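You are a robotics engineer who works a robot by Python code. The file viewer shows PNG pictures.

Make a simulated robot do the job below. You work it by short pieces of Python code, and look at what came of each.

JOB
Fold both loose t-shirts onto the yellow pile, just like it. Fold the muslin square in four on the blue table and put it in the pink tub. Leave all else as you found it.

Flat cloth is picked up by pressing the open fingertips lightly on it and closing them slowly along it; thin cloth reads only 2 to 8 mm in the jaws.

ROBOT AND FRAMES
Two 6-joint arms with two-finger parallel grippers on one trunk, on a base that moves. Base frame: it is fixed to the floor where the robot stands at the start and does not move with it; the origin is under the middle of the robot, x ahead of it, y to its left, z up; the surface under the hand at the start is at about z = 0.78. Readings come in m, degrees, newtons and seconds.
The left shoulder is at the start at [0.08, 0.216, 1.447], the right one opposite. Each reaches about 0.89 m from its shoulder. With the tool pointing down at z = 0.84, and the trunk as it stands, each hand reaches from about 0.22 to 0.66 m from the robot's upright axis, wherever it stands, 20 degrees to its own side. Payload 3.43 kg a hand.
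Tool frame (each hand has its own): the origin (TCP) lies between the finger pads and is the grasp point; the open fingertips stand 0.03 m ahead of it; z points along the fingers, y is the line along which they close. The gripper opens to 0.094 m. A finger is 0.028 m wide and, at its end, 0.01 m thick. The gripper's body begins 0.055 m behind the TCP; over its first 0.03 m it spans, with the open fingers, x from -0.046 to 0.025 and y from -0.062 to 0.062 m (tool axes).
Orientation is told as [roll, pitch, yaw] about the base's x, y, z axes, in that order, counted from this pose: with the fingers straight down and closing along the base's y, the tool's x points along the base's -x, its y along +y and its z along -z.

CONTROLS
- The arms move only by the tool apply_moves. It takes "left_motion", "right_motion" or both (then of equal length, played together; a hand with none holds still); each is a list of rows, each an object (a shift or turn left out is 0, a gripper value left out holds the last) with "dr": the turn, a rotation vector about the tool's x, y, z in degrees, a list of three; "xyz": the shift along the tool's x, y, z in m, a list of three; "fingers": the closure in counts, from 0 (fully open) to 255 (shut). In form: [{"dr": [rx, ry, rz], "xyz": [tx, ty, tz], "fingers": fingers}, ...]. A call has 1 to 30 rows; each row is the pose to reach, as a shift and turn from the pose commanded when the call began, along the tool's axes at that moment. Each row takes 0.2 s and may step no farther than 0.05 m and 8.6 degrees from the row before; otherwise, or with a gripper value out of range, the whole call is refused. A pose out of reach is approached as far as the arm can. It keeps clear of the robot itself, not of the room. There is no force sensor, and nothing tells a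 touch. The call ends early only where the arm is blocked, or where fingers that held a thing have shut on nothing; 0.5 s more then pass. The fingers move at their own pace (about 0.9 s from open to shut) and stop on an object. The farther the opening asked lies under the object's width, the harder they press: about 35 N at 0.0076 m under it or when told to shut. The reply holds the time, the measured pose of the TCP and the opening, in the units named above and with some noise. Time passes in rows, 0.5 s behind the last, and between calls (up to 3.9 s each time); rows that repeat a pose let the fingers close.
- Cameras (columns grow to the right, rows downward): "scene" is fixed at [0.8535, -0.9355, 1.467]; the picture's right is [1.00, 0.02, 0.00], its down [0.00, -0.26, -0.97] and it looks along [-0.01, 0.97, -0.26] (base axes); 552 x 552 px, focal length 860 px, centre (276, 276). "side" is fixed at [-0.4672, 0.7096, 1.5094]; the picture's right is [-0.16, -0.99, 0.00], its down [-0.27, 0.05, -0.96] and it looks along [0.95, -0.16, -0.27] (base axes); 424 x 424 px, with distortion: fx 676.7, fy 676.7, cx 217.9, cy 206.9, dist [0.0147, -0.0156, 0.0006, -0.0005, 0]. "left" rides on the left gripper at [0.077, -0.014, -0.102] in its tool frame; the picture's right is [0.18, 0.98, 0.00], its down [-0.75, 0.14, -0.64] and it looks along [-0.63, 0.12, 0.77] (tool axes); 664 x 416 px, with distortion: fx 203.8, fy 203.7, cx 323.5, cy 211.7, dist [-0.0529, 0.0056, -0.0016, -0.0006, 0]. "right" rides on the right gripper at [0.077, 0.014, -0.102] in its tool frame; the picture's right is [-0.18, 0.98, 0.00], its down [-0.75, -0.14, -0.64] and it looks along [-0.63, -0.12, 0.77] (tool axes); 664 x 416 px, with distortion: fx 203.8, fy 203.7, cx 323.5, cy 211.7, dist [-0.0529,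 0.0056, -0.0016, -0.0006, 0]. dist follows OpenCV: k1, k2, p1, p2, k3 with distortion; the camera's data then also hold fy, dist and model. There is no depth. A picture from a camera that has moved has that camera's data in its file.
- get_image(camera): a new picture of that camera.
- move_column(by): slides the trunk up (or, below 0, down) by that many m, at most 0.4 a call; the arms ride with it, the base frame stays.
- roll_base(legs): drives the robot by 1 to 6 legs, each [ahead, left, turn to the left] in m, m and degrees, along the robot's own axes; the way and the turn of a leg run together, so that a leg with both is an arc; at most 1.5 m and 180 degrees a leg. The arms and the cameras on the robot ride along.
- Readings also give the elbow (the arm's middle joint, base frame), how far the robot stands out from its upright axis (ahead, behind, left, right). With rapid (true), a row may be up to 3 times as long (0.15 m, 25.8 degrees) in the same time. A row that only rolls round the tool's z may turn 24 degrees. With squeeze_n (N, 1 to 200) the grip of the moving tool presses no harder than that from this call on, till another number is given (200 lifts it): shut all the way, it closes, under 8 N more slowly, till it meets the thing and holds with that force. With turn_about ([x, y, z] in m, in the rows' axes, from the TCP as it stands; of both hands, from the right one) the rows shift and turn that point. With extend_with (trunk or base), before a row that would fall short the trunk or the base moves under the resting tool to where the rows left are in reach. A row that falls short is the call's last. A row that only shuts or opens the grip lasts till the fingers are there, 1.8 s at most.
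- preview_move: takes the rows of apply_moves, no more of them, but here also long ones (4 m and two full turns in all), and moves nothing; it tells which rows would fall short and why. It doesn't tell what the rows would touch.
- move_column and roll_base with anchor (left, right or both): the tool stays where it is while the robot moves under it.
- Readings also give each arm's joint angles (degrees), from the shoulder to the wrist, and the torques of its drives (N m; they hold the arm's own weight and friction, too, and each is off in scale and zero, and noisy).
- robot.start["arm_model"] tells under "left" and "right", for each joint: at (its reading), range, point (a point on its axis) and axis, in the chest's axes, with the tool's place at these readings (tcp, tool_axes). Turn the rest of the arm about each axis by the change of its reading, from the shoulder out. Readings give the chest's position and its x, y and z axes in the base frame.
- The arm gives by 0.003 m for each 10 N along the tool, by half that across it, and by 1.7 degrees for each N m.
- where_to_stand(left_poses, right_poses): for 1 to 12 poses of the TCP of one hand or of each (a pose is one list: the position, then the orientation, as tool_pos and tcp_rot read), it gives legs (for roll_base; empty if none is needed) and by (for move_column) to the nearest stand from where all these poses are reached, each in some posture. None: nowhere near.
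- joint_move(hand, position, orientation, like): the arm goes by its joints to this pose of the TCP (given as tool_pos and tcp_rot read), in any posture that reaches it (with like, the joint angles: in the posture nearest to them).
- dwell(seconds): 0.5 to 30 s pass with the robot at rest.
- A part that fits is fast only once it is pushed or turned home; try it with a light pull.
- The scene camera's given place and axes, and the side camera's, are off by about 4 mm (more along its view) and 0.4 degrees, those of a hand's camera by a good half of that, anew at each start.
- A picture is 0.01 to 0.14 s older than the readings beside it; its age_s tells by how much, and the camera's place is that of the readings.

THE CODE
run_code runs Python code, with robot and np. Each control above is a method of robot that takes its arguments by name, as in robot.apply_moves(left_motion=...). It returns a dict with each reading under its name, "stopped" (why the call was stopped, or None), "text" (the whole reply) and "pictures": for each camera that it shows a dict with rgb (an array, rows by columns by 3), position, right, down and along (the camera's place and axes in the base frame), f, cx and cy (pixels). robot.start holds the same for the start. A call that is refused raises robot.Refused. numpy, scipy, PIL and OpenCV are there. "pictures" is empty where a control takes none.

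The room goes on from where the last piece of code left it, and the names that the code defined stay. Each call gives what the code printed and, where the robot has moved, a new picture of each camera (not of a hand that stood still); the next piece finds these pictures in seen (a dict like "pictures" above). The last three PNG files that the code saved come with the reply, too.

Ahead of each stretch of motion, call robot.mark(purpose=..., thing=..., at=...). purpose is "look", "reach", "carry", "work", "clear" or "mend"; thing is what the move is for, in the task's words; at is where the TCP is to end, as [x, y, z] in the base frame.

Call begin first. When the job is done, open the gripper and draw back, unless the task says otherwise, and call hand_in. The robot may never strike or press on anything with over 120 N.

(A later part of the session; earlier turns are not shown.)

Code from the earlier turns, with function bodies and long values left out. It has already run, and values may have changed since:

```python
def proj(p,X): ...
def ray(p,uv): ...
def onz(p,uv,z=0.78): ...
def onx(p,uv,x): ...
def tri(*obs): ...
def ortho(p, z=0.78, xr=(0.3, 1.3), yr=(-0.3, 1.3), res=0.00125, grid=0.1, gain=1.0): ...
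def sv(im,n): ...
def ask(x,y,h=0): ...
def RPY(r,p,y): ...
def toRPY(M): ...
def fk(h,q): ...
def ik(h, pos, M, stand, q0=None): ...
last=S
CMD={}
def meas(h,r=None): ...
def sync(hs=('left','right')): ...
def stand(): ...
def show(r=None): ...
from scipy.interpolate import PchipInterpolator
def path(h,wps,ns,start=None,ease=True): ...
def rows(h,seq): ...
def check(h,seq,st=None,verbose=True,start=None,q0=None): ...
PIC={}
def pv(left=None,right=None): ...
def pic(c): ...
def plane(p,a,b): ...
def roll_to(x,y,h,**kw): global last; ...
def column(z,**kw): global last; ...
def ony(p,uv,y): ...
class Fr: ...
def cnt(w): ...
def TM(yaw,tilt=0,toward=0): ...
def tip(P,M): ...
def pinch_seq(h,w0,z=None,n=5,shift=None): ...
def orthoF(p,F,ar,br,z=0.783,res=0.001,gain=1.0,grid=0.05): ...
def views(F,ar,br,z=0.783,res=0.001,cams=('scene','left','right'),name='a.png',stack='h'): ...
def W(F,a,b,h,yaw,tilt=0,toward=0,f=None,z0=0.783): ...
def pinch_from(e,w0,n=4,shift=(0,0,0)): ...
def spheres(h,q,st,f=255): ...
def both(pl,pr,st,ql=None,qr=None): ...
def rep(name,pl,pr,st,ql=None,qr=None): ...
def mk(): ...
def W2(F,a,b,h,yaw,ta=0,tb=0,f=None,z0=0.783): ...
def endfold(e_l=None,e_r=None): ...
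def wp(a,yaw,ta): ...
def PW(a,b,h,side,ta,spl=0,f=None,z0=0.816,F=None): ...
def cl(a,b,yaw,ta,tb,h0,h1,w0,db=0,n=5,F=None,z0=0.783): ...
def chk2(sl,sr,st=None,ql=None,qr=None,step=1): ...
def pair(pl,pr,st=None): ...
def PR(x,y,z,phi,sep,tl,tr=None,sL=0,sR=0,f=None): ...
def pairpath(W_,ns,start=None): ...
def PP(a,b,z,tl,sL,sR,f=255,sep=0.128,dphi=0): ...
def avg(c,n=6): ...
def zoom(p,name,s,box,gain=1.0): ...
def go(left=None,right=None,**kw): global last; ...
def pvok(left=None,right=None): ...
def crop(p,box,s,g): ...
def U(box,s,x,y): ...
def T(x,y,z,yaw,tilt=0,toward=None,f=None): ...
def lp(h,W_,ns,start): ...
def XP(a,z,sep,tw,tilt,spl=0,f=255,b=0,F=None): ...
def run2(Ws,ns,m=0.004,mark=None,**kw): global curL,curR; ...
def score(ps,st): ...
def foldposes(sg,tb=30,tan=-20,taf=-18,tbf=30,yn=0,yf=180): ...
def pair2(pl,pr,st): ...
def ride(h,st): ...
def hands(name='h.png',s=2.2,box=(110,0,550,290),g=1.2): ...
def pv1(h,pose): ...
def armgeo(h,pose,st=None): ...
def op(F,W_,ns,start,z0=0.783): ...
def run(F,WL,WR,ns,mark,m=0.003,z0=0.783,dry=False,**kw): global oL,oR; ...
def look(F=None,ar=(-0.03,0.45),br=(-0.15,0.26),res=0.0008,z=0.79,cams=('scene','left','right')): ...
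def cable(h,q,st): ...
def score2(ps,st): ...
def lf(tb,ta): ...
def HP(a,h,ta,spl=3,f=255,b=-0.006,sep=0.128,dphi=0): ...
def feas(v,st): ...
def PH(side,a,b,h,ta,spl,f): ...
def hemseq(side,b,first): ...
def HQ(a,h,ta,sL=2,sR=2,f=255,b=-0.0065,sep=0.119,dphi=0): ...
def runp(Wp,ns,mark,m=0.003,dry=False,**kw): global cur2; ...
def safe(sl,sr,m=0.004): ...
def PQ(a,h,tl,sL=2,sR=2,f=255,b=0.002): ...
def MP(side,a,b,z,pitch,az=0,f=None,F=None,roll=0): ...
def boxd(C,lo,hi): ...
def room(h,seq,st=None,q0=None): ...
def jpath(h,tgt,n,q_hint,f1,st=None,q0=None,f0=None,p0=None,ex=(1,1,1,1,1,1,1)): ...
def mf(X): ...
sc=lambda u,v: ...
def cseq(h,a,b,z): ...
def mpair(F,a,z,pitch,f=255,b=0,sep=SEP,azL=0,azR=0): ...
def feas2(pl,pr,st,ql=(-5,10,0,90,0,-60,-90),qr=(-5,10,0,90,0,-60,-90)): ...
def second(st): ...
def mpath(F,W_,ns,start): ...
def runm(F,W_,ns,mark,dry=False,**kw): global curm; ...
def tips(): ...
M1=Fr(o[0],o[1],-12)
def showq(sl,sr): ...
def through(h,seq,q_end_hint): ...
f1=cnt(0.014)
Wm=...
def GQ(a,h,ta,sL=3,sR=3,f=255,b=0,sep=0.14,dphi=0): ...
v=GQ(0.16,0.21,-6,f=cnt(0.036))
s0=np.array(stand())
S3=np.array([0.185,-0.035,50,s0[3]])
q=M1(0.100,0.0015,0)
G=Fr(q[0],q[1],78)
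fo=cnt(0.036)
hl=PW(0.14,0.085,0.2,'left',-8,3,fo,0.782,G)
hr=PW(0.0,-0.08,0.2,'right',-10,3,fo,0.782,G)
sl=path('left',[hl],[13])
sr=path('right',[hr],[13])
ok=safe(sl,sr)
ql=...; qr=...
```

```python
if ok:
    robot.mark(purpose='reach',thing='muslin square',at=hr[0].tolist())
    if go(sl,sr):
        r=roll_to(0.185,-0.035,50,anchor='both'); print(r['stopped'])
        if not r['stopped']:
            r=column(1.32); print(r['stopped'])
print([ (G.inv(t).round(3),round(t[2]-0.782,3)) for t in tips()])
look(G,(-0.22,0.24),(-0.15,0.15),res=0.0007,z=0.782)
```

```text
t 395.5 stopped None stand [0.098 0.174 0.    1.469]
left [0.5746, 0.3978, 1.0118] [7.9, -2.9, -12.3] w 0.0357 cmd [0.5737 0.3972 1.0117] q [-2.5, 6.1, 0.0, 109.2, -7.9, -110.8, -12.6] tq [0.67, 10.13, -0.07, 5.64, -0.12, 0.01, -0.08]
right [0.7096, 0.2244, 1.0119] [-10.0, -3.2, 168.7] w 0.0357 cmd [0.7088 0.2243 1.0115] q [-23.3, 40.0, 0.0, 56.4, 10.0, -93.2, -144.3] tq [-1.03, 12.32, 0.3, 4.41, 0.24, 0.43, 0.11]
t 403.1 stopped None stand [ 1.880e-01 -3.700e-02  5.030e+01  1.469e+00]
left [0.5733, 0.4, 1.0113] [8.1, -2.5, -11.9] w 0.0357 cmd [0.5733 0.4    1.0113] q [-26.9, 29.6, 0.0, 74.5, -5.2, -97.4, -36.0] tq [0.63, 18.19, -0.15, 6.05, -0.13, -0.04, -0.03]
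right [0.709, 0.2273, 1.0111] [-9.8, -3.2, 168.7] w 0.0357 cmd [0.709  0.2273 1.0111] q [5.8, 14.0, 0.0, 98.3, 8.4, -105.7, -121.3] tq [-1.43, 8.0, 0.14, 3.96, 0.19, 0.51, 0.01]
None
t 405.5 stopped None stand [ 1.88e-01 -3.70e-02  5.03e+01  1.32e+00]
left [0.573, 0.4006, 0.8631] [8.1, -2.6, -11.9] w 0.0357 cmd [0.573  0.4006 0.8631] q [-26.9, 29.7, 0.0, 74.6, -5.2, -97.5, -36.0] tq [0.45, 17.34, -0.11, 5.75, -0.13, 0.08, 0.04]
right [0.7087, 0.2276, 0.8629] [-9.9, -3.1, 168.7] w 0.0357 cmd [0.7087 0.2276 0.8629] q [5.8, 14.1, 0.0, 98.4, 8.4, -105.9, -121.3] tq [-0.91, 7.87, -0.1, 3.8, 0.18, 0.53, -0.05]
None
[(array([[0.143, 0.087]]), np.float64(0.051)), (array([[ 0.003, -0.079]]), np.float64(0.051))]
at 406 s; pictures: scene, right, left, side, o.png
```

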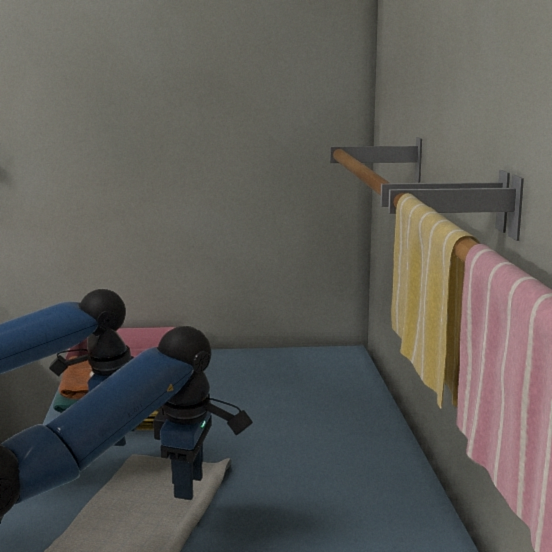

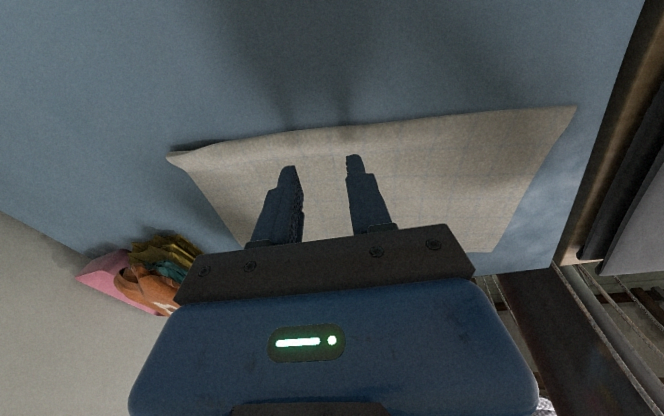

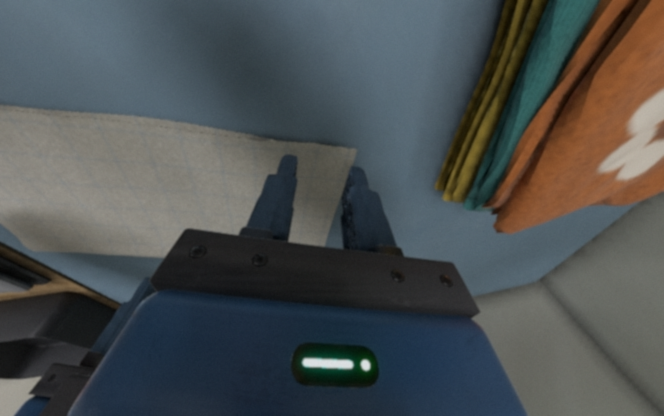

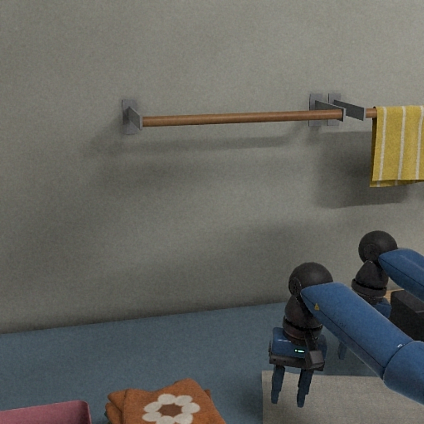

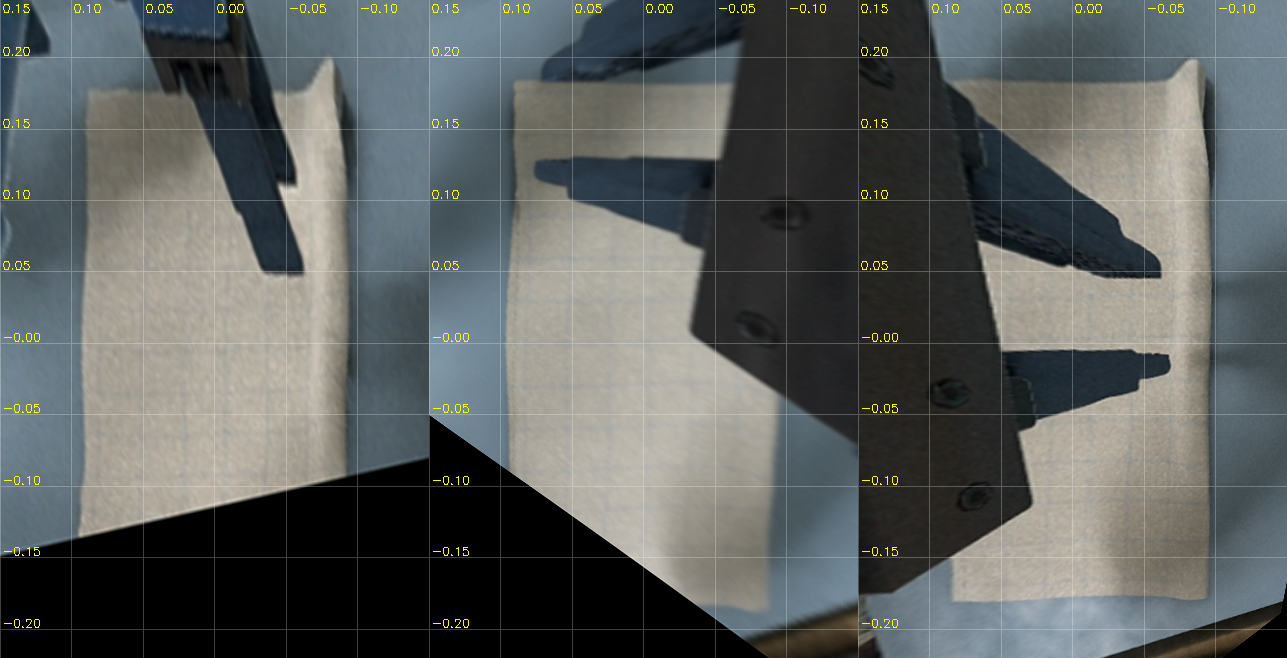

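```python
w0=0.032
def PG(side,a,b,h,ta,spl,f): return PW(a,b,h,side,ta,spl,f,0.782,G)
def pseq(side,b,first,ns):
    s=path(side,[first,PG(side,0.163,b,0.014,-1,1,cnt(w0)),PG(side,0.163,b,-0.002,0,1,cnt(w0))],ns)
    for x in np.linspace(w0,0.012,7)[1:]:
        s.append(PG(side,0.163-0.010*(w0-x)/(w0-0.004),b,-0.002,0,1,cnt(x)))
    return s+[PG(side,0.153,b,-0.002,0,1,255)]*2
sl=pseq('left',0.071,PG('left',0.155,0.078,0.04,-4,2,cnt(w0)),[4,3,3]); sr=pseq('right',-0.069,PG('right',0.12,-0.072,0.042,-5,2,cnt(w0)),[4,3,3])
if safe(sl,sr):
    robot.mark(purpose='reach',thing='muslin square',at=sr[-1][0].tolist())
    if go(sl,sr): cur2=GQ(0.153,-0.002,0,1,1,255,0.001)
hands(box=(190,60,470,260),s=3.2); zoom(avg('scene',3),'s.png',4,(40,380,290,552),1.5)
```

```text
left n 18 step 0.011 1.1 elbow z 1.03 qmin [-26.  31.   0.  46.  -4. -97. -39.] qmax [-24.  41.   0.  72.   1. -86. -37.] ok []
right n 18 step 0.037 1.4 elbow z 0.99 qmin [  -6.   19.    0.   30.    1. -104. -118.] qmax [   2.   49.    0.   91.    7.  -80. -111.] ok []
clearance 0.048 at 6 end 0.048
room 0.051
t 409.3 stopped None stand [ 1.88e-01 -3.70e-02  5.03e+01  1.32e+00]
left [0.592, 0.4115, 0.8116] [0.1, -1.1, -12.0] w 0.0 cmd [0.5919 0.4109 0.81  ] q [-24.6, 38.7, 0.0, 50.2, 0.6, -87.9, -37.6] tq [0.58, 16.95, -0.09, 4.53, 0.31, -0.08, 0.04]
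right [0.7296, 0.3838, 0.8125] [-0.1, -1.0, 167.8] w 0.0042 cmd [0.7299 0.3816 0.81  ] q [-6.1, 44.9, 0.0, 38.6, 1.0, -83.9, -111.6] tq [0.3, 11.2, -0.28, 2.55, -0.47, 0.17, -0.03]
at 409 s; pictures: scene, right, left, side, h.png, s.png
```

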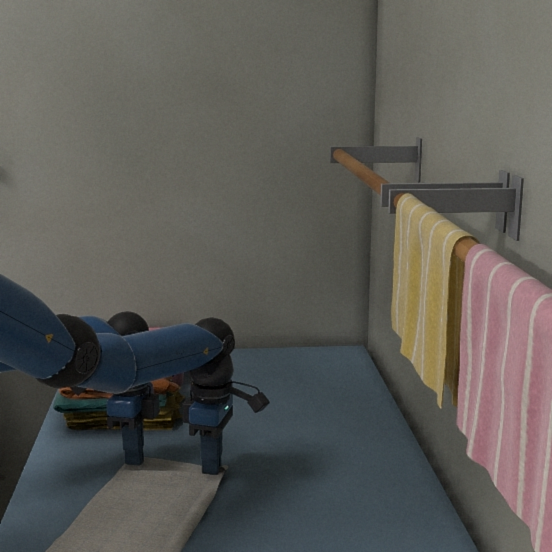

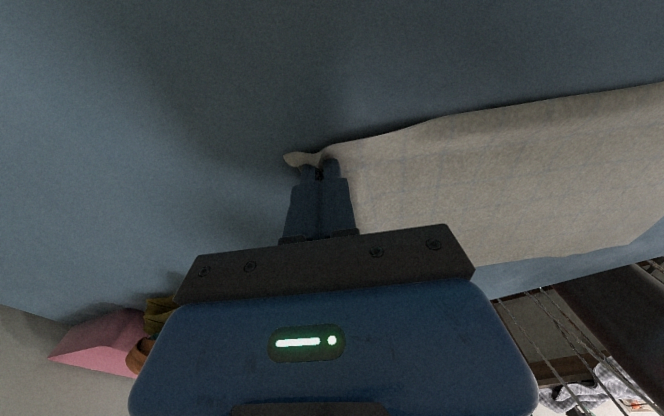

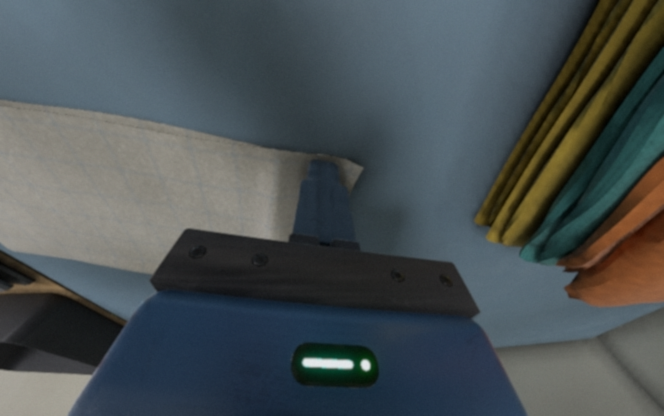

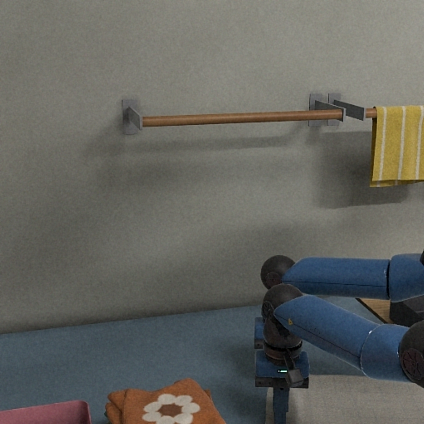

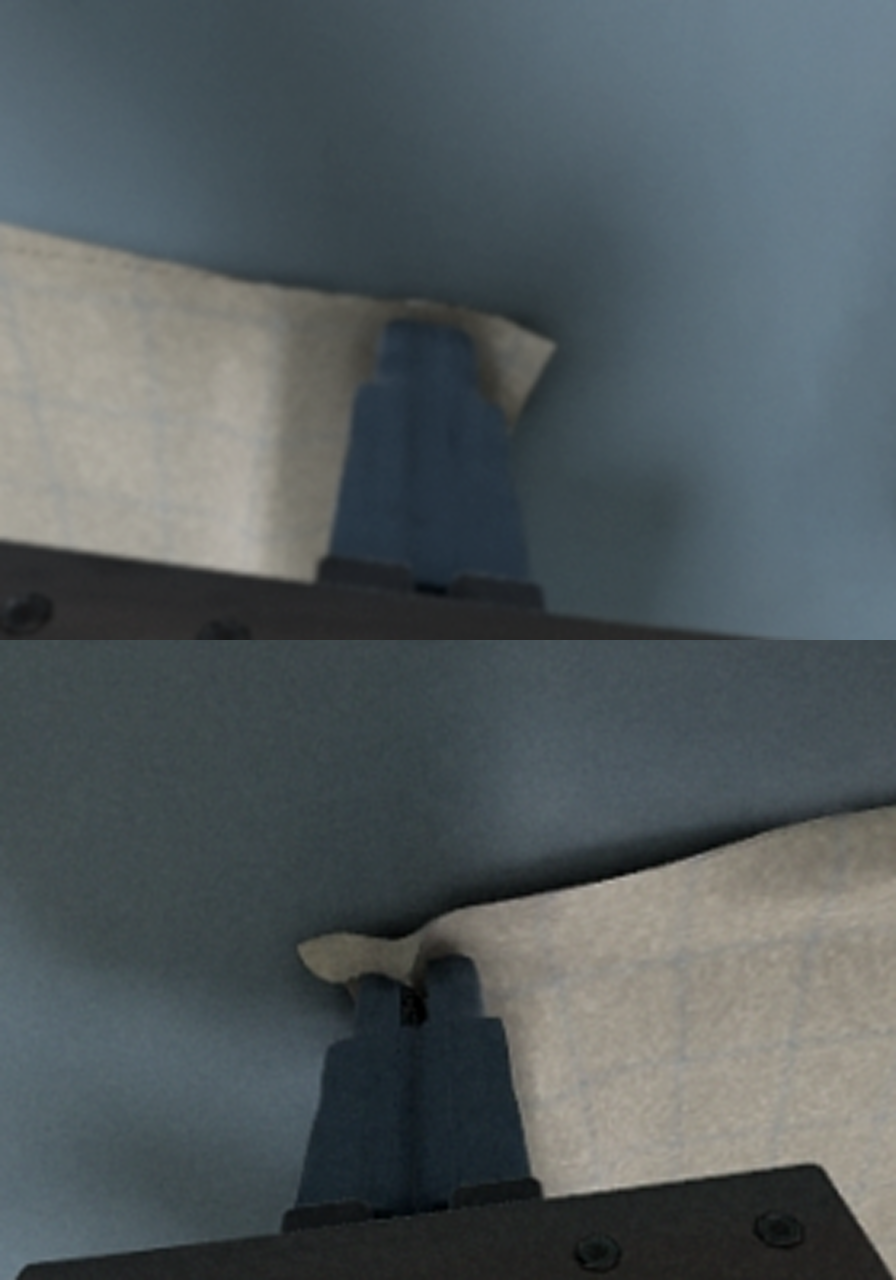

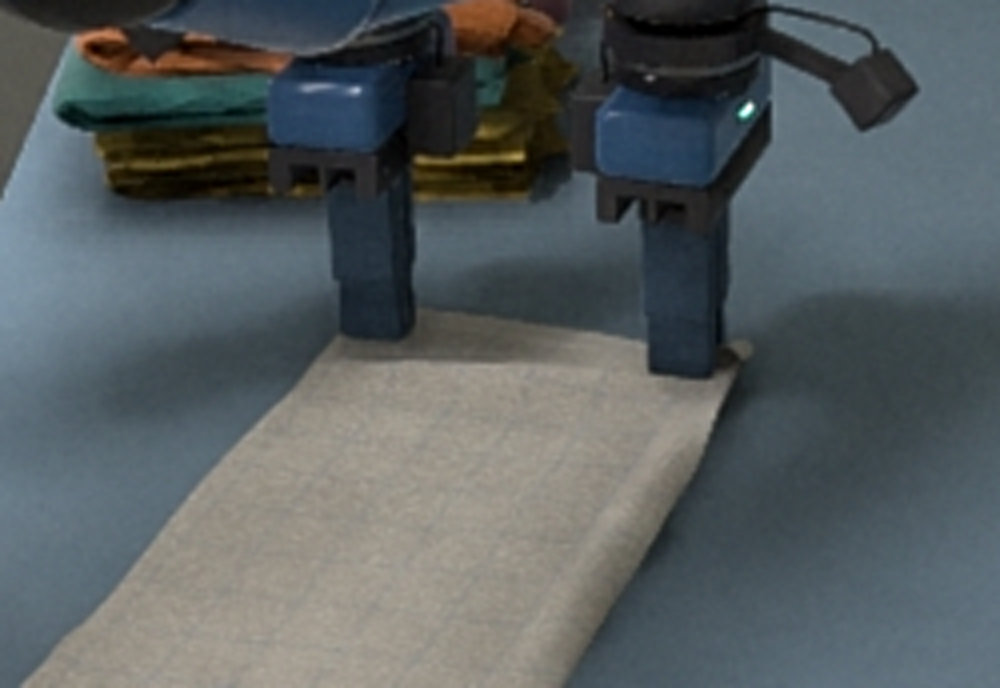

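```python
look(G,(0.04,0.22),(-0.12,0.12),res=0.0004,z=0.782,cams=('left','right'))
zoom(avg('left',8),'l.png',6,(220,110,400,250),1.6)
```

```text
at 409 s; pictures: o.png, l.png
```

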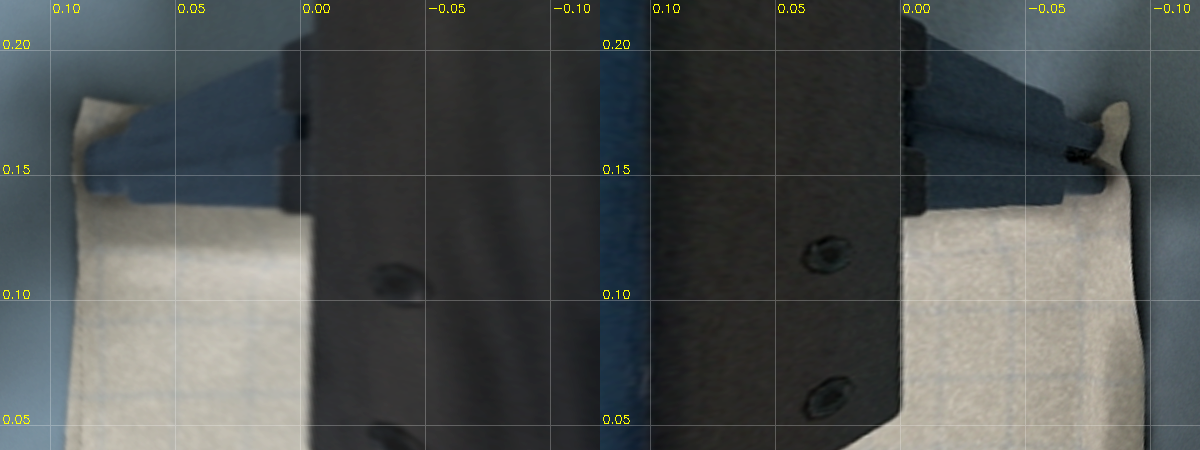

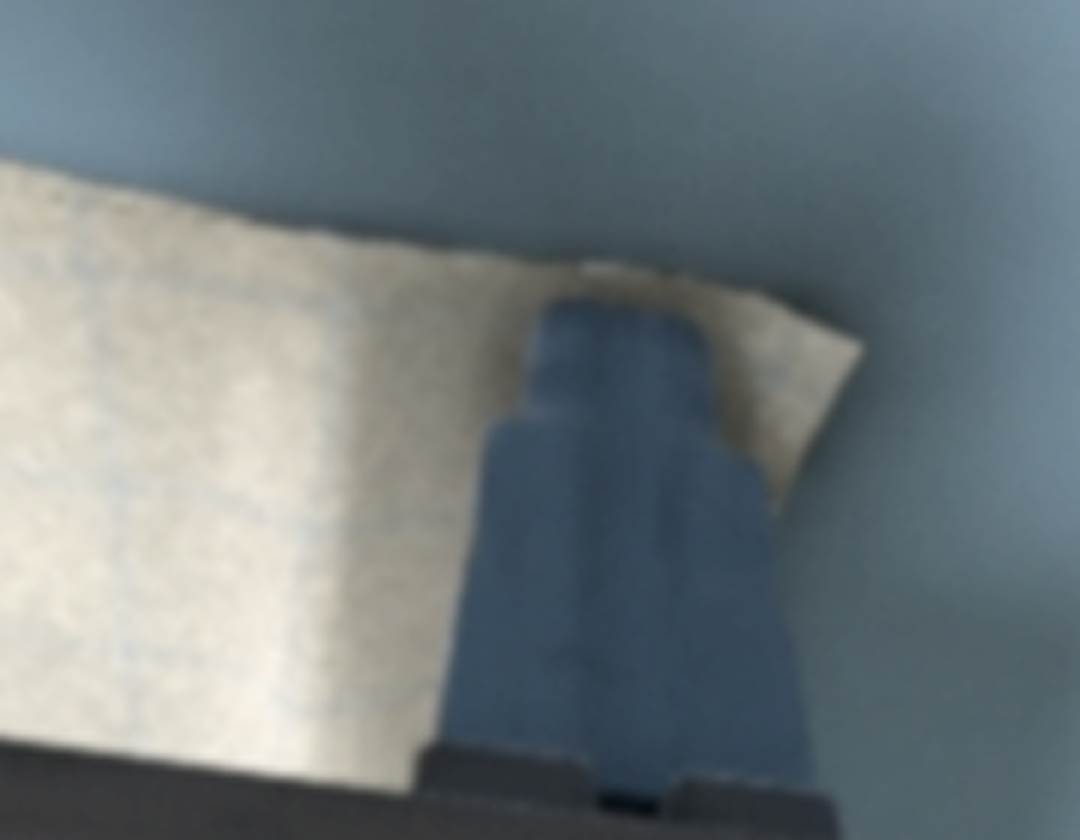

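```python
w0=0.05; b=0.071; a0=0.148
s=[PG('left',0.152,b,0.010,0,1,cnt(0.012)),PG('left',a0,b,0.012,0,1,cnt(0.035)),PG('left',a0,b,0.010,0,1,cnt(w0)),PG('left',a0,b,0.005,0,1,cnt(w0)),PG('left',a0,b,-0.002,0,1,cnt(w0)),PG('left',a0,b,-0.002,0,1,cnt(w0))]
for x in np.linspace(w0,0.013,8)[1:]: s.append(PG('left',a0-0.010*(w0-x)/(w0-0.004),b,-0.002,0,1,cnt(x)))
s+=[PG('left',a0-0.010,b,-0.002,0,1,255)]*2
if safe(s,None):
    robot.mark(purpose='mend',thing='muslin square',at=s[-1][0].tolist()); go(s,None)
zoom(avg('left',6),'l.png',5,(200,100,420,260),1.6); zoom(avg('scene',3),'s.png',4,(40,380,290,552),1.5)
```

```text
left n 15 step 0.012 0.0 elbow z 1.05 qmin [-26.  37.   0.  51.   1. -91. -38.] qmax [-24.  38.   0.  54.   1. -88. -37.] ok []
clearance 0.048 at 0 end 0.049
room 0.064
t 412.5 stopped None stand [ 1.88e-01 -3.70e-02  5.03e+01  1.32e+00]
left [0.5888, 0.3958, 0.8115] [0.3, -1.1, -12.1] w 0.0101 cmd [0.5888 0.3962 0.81  ] q [-26.0, 36.2, 0.0, 54.5, 0.4, -89.7, -36.3] tq [0.22, 17.25, -0.11, 4.55, 0.01, -0.32, -0.08]
right [0.73, 0.3834, 0.8125] [-0.1, -0.9, 167.8] w 0.0029 cmd [0.7299 0.3816 0.81  ] q [-6.1, 44.9, 0.0, 38.6, 0.9, -83.9, -111.6] tq [-0.27, 11.01, 0.18, 2.83, -0.15, 0.3, 0.05]
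at 413 s; pictures: scene, left, side, l.png, s.png
```

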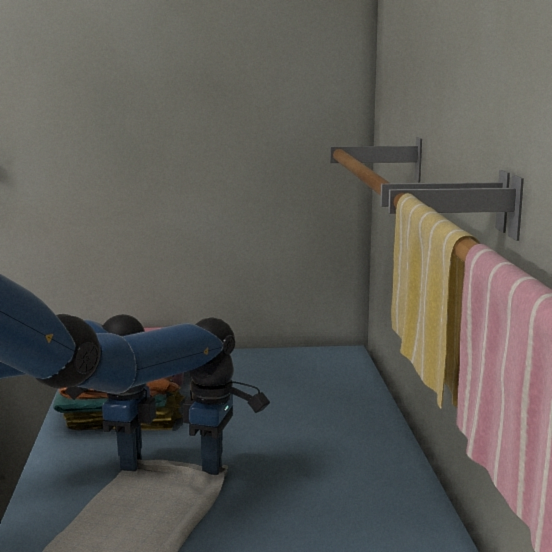

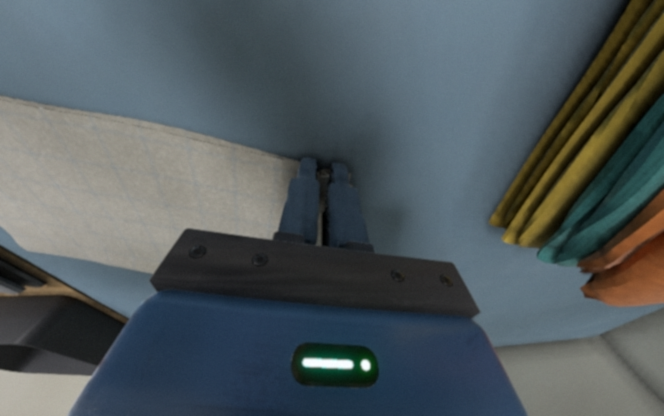

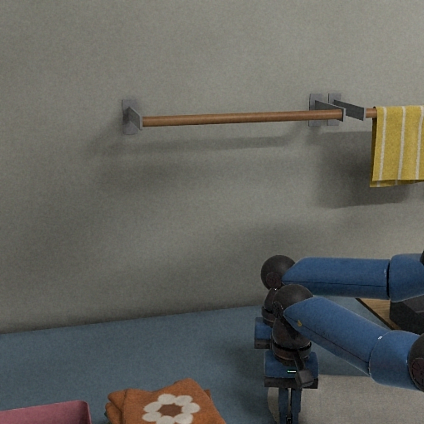

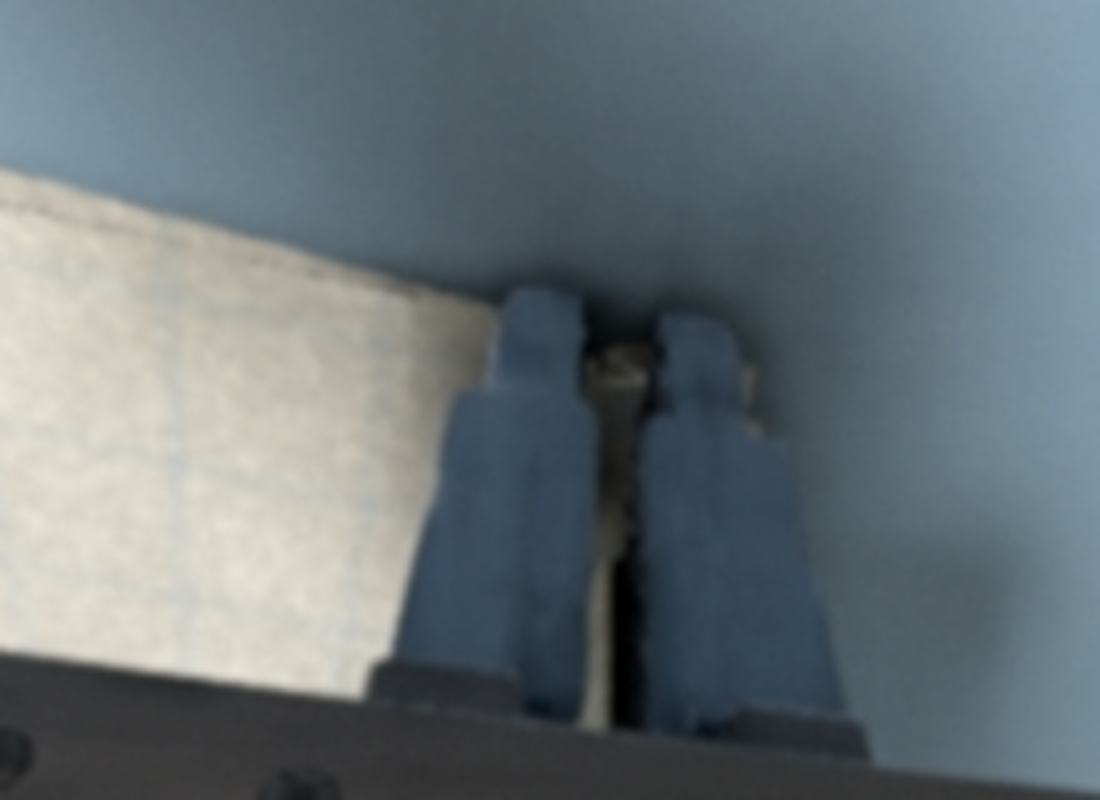

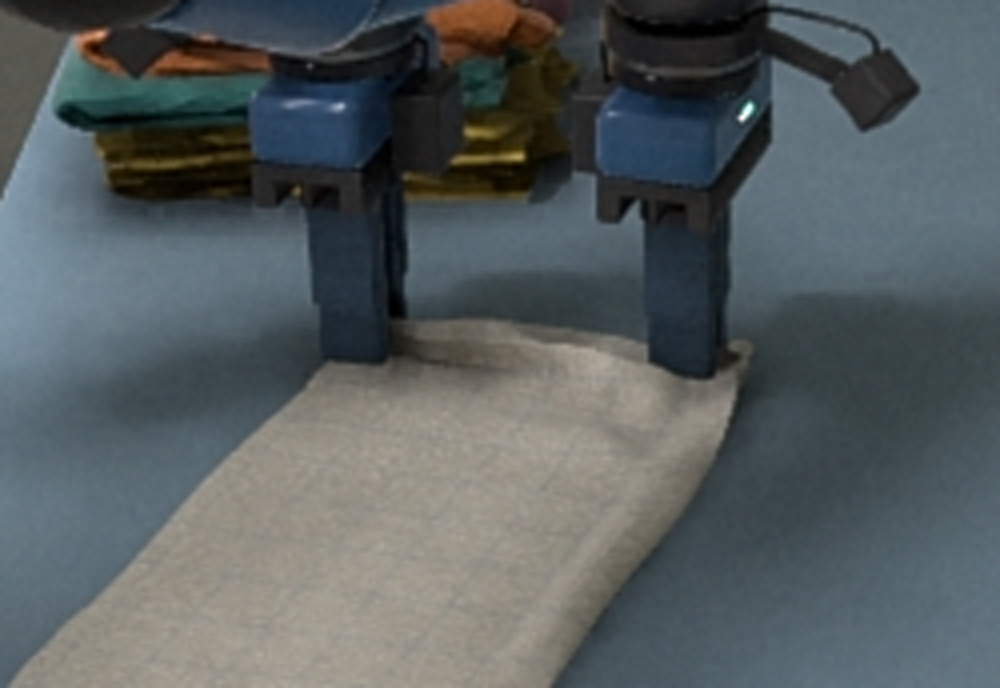

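```python
def gp(side,W_,ns,start,F=None,z0=0.782):
    A=np.array([start]+list(W_),float); t=np.r_[0,np.cumsum(ns)]; V=PchipInterpolator(t,A)(np.arange(1,t[-1]+1))
    return [PW(v[0],v[1],v[2],side,v[3],v[4],int(round(v[5])),z0,F or G) for v in V]
gL=[0.138,0.071,-0.002,0,1,255]; gR=[0.153,-0.069,-0.002,0,1,255]
def rung(WL,WR,ns,mark,dry=False,F=None,**kw):
    global gL,gR
    sl=gp('left',WL,ns,gL,F) if WL else None; sr=gp('right',WR,ns,gR,F) if WR else None
    if safe(sl,sr) and not dry:
        robot.mark(purpose=mark[0],thing=mark[1],at=(sr or sl)[-1][0].tolist())
        if go(sl,sr,**kw):
            if WL: gL=list(WL[-1])
            if WR: gR=list(WR[-1])
            return True
    return False
print(rung([[0.128,0.073,0.03,-8,2,255],[0.085,0.075,0.085,-24,3,255],[0.02,0.076,0.112,-34,3,255]],[[0.145,-0.069,0.033,-8,2,255],[0.098,-0.069,0.095,-24,3,255],[0.02,-0.069,0.128,-34,3,255]],[3,4,3],('work','muslin square')))
hands(box=(60,0,600,300),s=1.9); zoom(avg('scene',3),'s.png',4,(20,370,290,552),1.5); zoom(avg('side',3),'d.png',5,(220,280,424,424),1.4)
```

```text
left n 10 step 0.028 4.3 elbow z 0.99 qmin [ -51.   18.    0.   59.  -33. -102.  -36.] qmax [-26.  35.   0.  98.  -1. -91. -23.] ok []
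right n 10 step 0.033 4.3 elbow z 0.96 qmin [  -6.    7.    0.   46.    2.  -96. -121.] qmax [  11.   42.    0.  116.   23.  -86. -112.] ok []
clearance 0.051 at 0 end 0.059
room 0.074
t 415.6 stopped None stand [ 1.88e-01 -3.70e-02  5.03e+01  1.32e+00]
left [0.5547, 0.2643, 0.9181] [34.1, -2.4, -13.7] w 0.0101 cmd [0.5549 0.2657 0.9188] q [-51.5, 17.6, 0.0, 97.7, -33.6, -102.4, -22.8] tq [0.25, 14.33, -0.1, 5.97, -0.93, 0.05, 0.02]
right [0.6993, 0.2347, 0.9337] [-34.1, -2.3, 169.6] w 0.0017 cmd [0.6998 0.2349 0.9348] q [10.7, 6.3, 0.0, 116.2, 22.9, -95.9, -121.6] tq [-1.2, 6.02, -0.21, 4.16, 0.54, 0.85, -0.04]
True
at 416 s; pictures: scene, right, left, side, h.png, s.png, d.png
```

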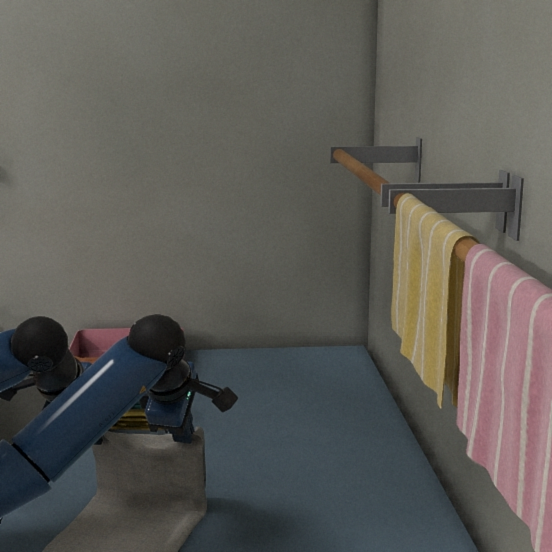

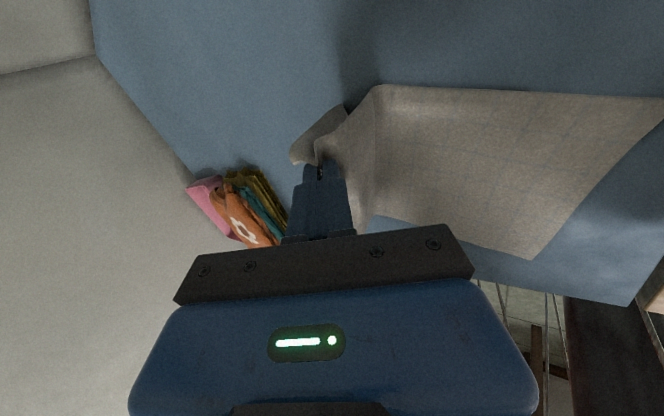

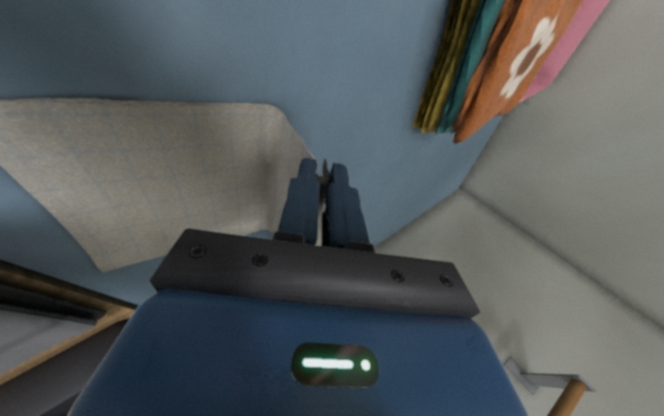

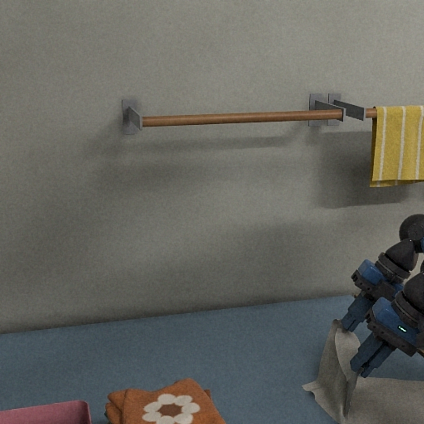

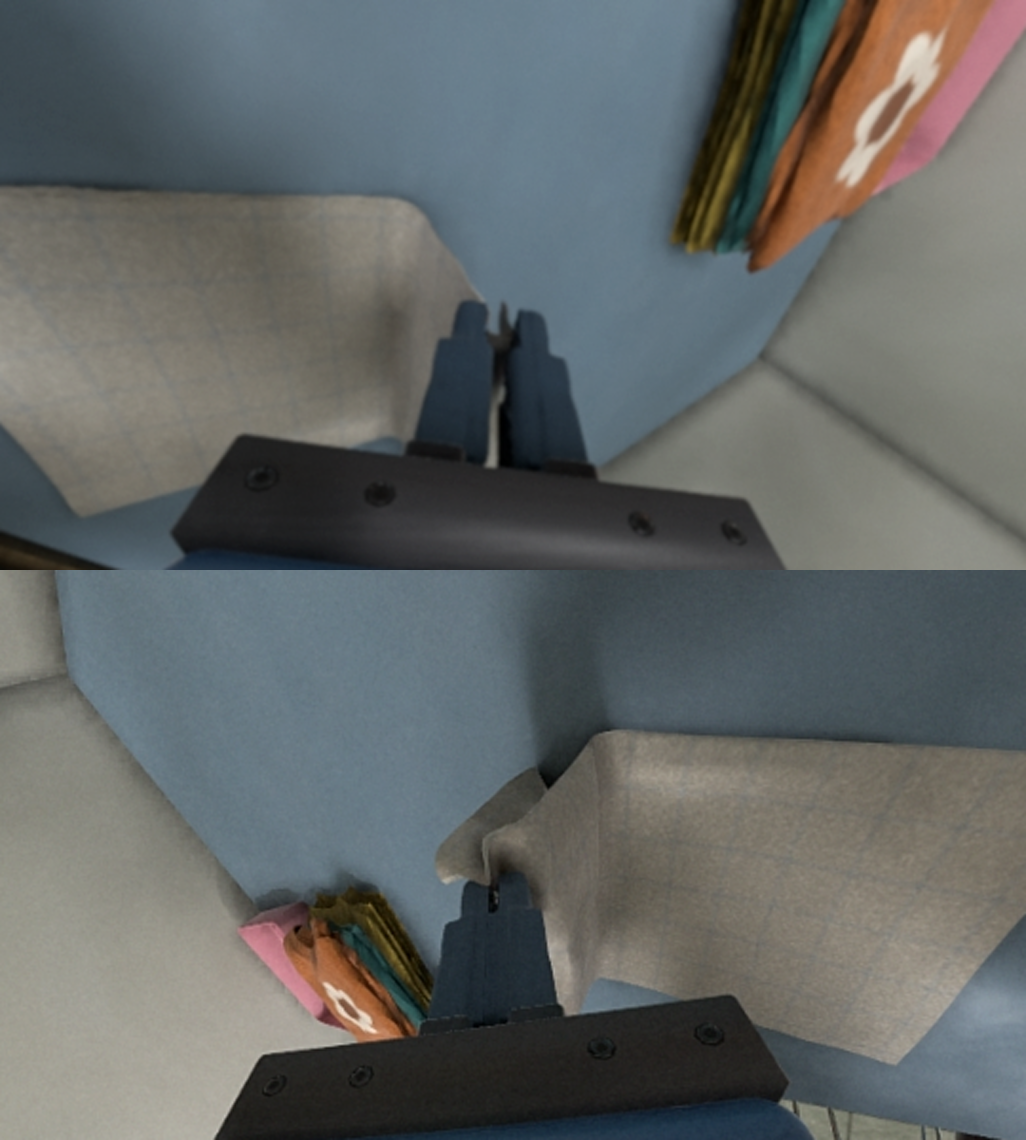

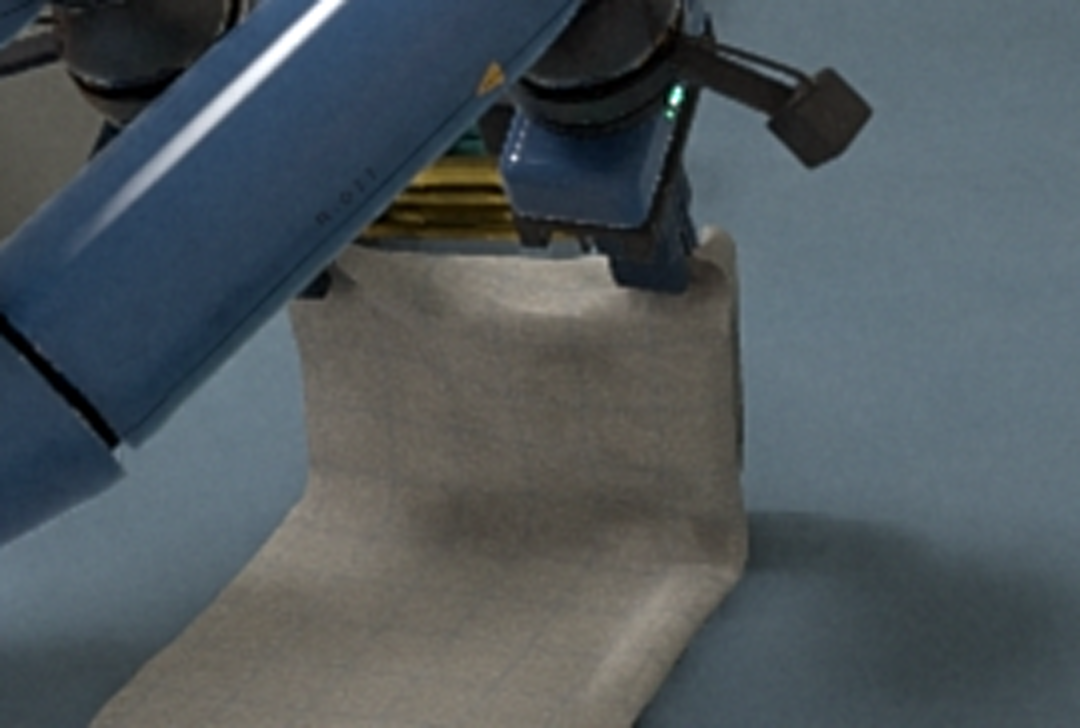

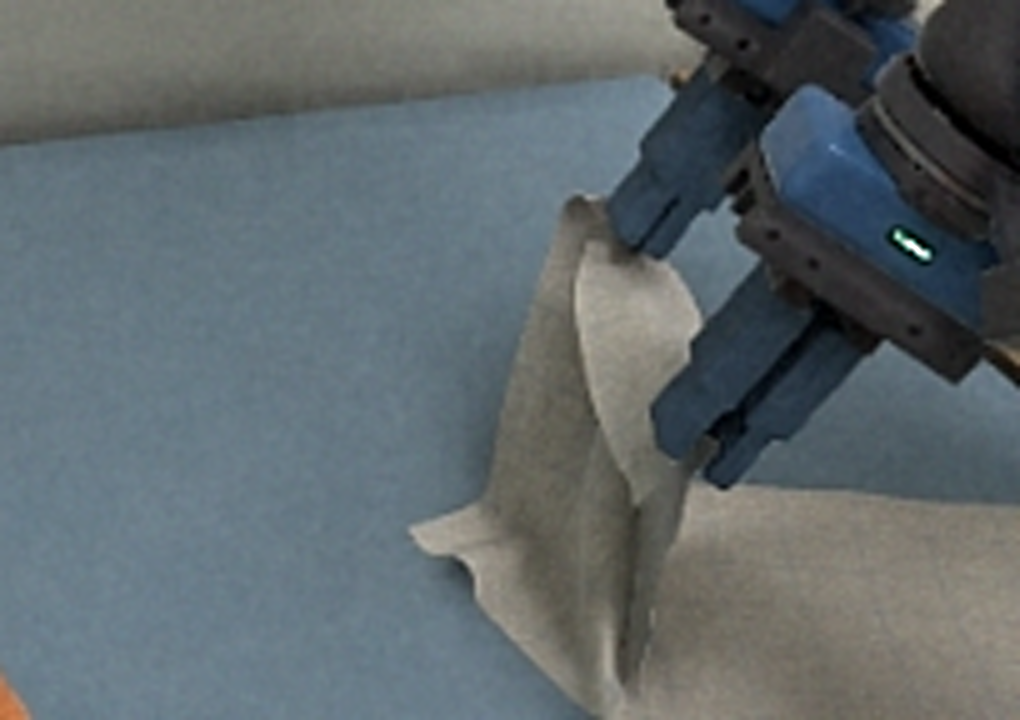

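```python
print('loose corner',G.inv(onz(PIC['side'],(302,385.4),0.785)))
robot.mark(purpose='work',thing='muslin square',at=CMD['right'][0].tolist())
r=roll_to(0.17,-0.125,35,anchor='both'); print(r['stopped'])
print([ (G.inv(t).round(3),round(t[2]-0.782,3)) for t in tips()])
look(G,(-0.24,0.16),(-0.15,0.15),res=0.0007,z=0.782)
```

```text
loose corner [[ 0.1085 -0.0561]]
t 418.6 stopped None stand [ 0.171 -0.122 35.     1.32 ]
left [0.555, 0.267, 0.9182] [33.9, -2.5, -13.6] w 0.0101 cmd [0.555  0.267  0.9182] q [-27.3, 12.4, 0.0, 105.3, -31.0, -100.0, -30.9] tq [0.2, 12.78, -0.08, 5.6, -0.79, 0.17, 0.01]
right [0.6999, 0.2375, 0.9334] [-33.9, -2.7, 169.8] w 0.0017 cmd [0.6999 0.2375 0.9334] q [-13.8, 26.0, 0.0, 87.7, 18.8, -85.0, -116.9] tq [-1.36, 10.55, -0.01, 4.72, 0.38, 0.71, 0.04]
None
[(array([[0.021, 0.076]]), np.float64(0.111)), (array([[ 0.022, -0.068]]), np.float64(0.127))]
at 419 s; pictures: scene, side, o.png
```

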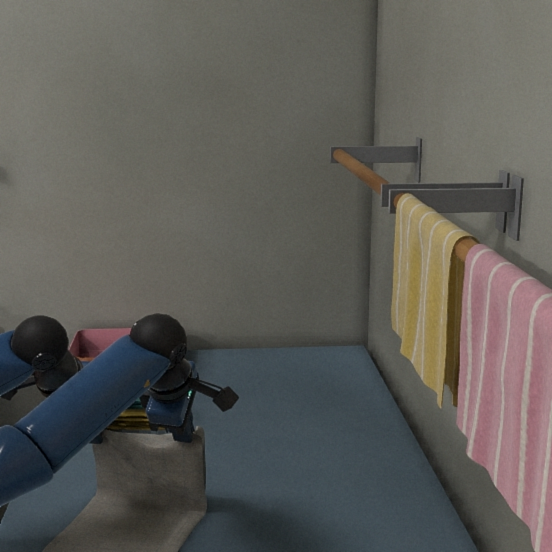

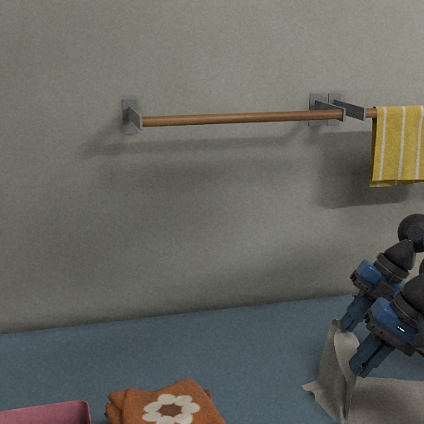

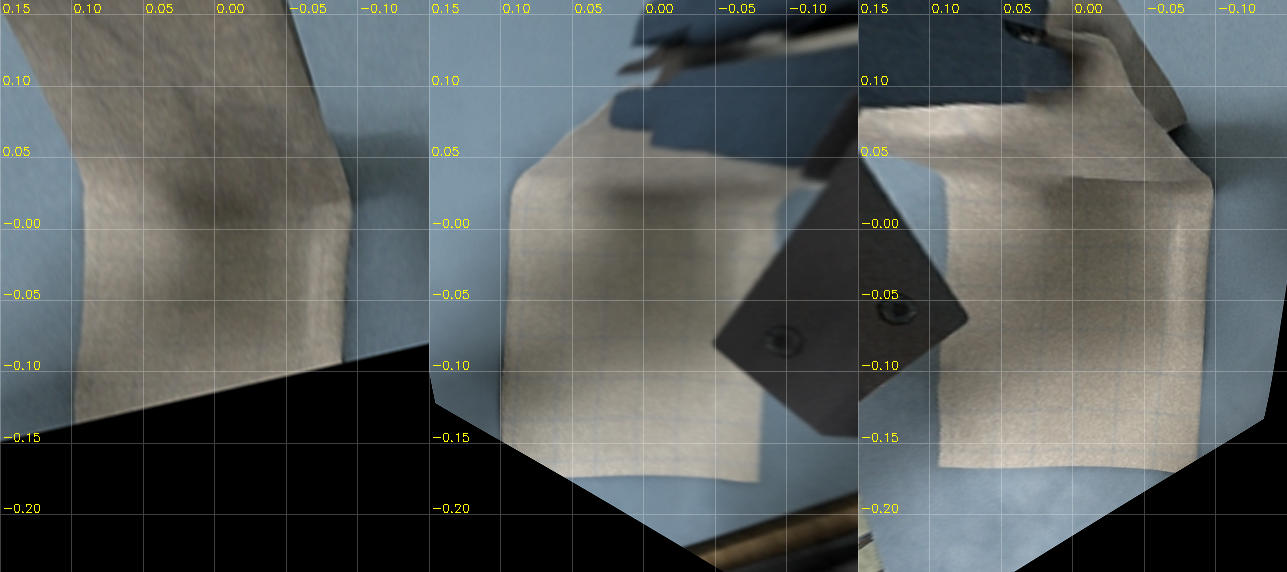

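```python
gL[0]=0.021; gR[0]=0.022
print(rung([[-0.05,0.079,0.088,-34,3,255],[-0.10,0.082,0.045,-34,2,255],[-0.120,0.083,0.014,-34,2,255]],[[-0.058,-0.065,0.098,-34,3,255],[-0.115,-0.063,0.05,-34,2,255],[-0.138,-0.062,0.014,-34,2,255]],[3,3,3],('work','muslin square')))
hands(box=(100,20,560,300),s=2.2); look(G,(-0.22,0.12),(-0.15,0.15),res=0.0007,z=0.783); zoom(PIC['scene'],'s.png',4,(20,400,290,552),1.5)
```

```text
left n 9 step 0.027 0.5 elbow z 0.96 qmin [ -47.    5.    0.   97.  -34. -102.  -28.] qmax [-31.  11.   0. 107. -32. -98.  -7.] ok []
right n 9 step 0.031 0.5 elbow z 0.96 qmin [ -12.    1.    0.   93.   19.  -87. -131.] qmax [  -3.   22.    0.  104.   23.  -77. -118.] ok []
clearance 0.056 at 8 end 0.056
room 0.062
t 421.6 stopped None stand [ 0.171 -0.122 35.     1.32 ]
left [0.5193, 0.1306, 0.8213] [34.0, -1.7, -13.0] w 0.0101 cmd [0.5194 0.1301 0.8209] q [-47.2, 4.8, 0.0, 97.1, -34.4, -98.0, -6.4] tq [0.03, 10.38, -0.11, 5.64, -0.92, 0.04, 0.02]
right [0.6588, 0.0816, 0.8211] [-34.1, -1.9, 169.2] w 0.0017 cmd [0.6596 0.0819 0.8209] q [-2.7, 0.6, 0.0, 102.0, 23.7, -77.8, -130.9] tq [-1.19, 5.66, -0.17, 4.71, 0.52, 0.78, 0.0]
True
at 422 s; pictures: scene, right, left, side, h.png, o.png, s.png
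```

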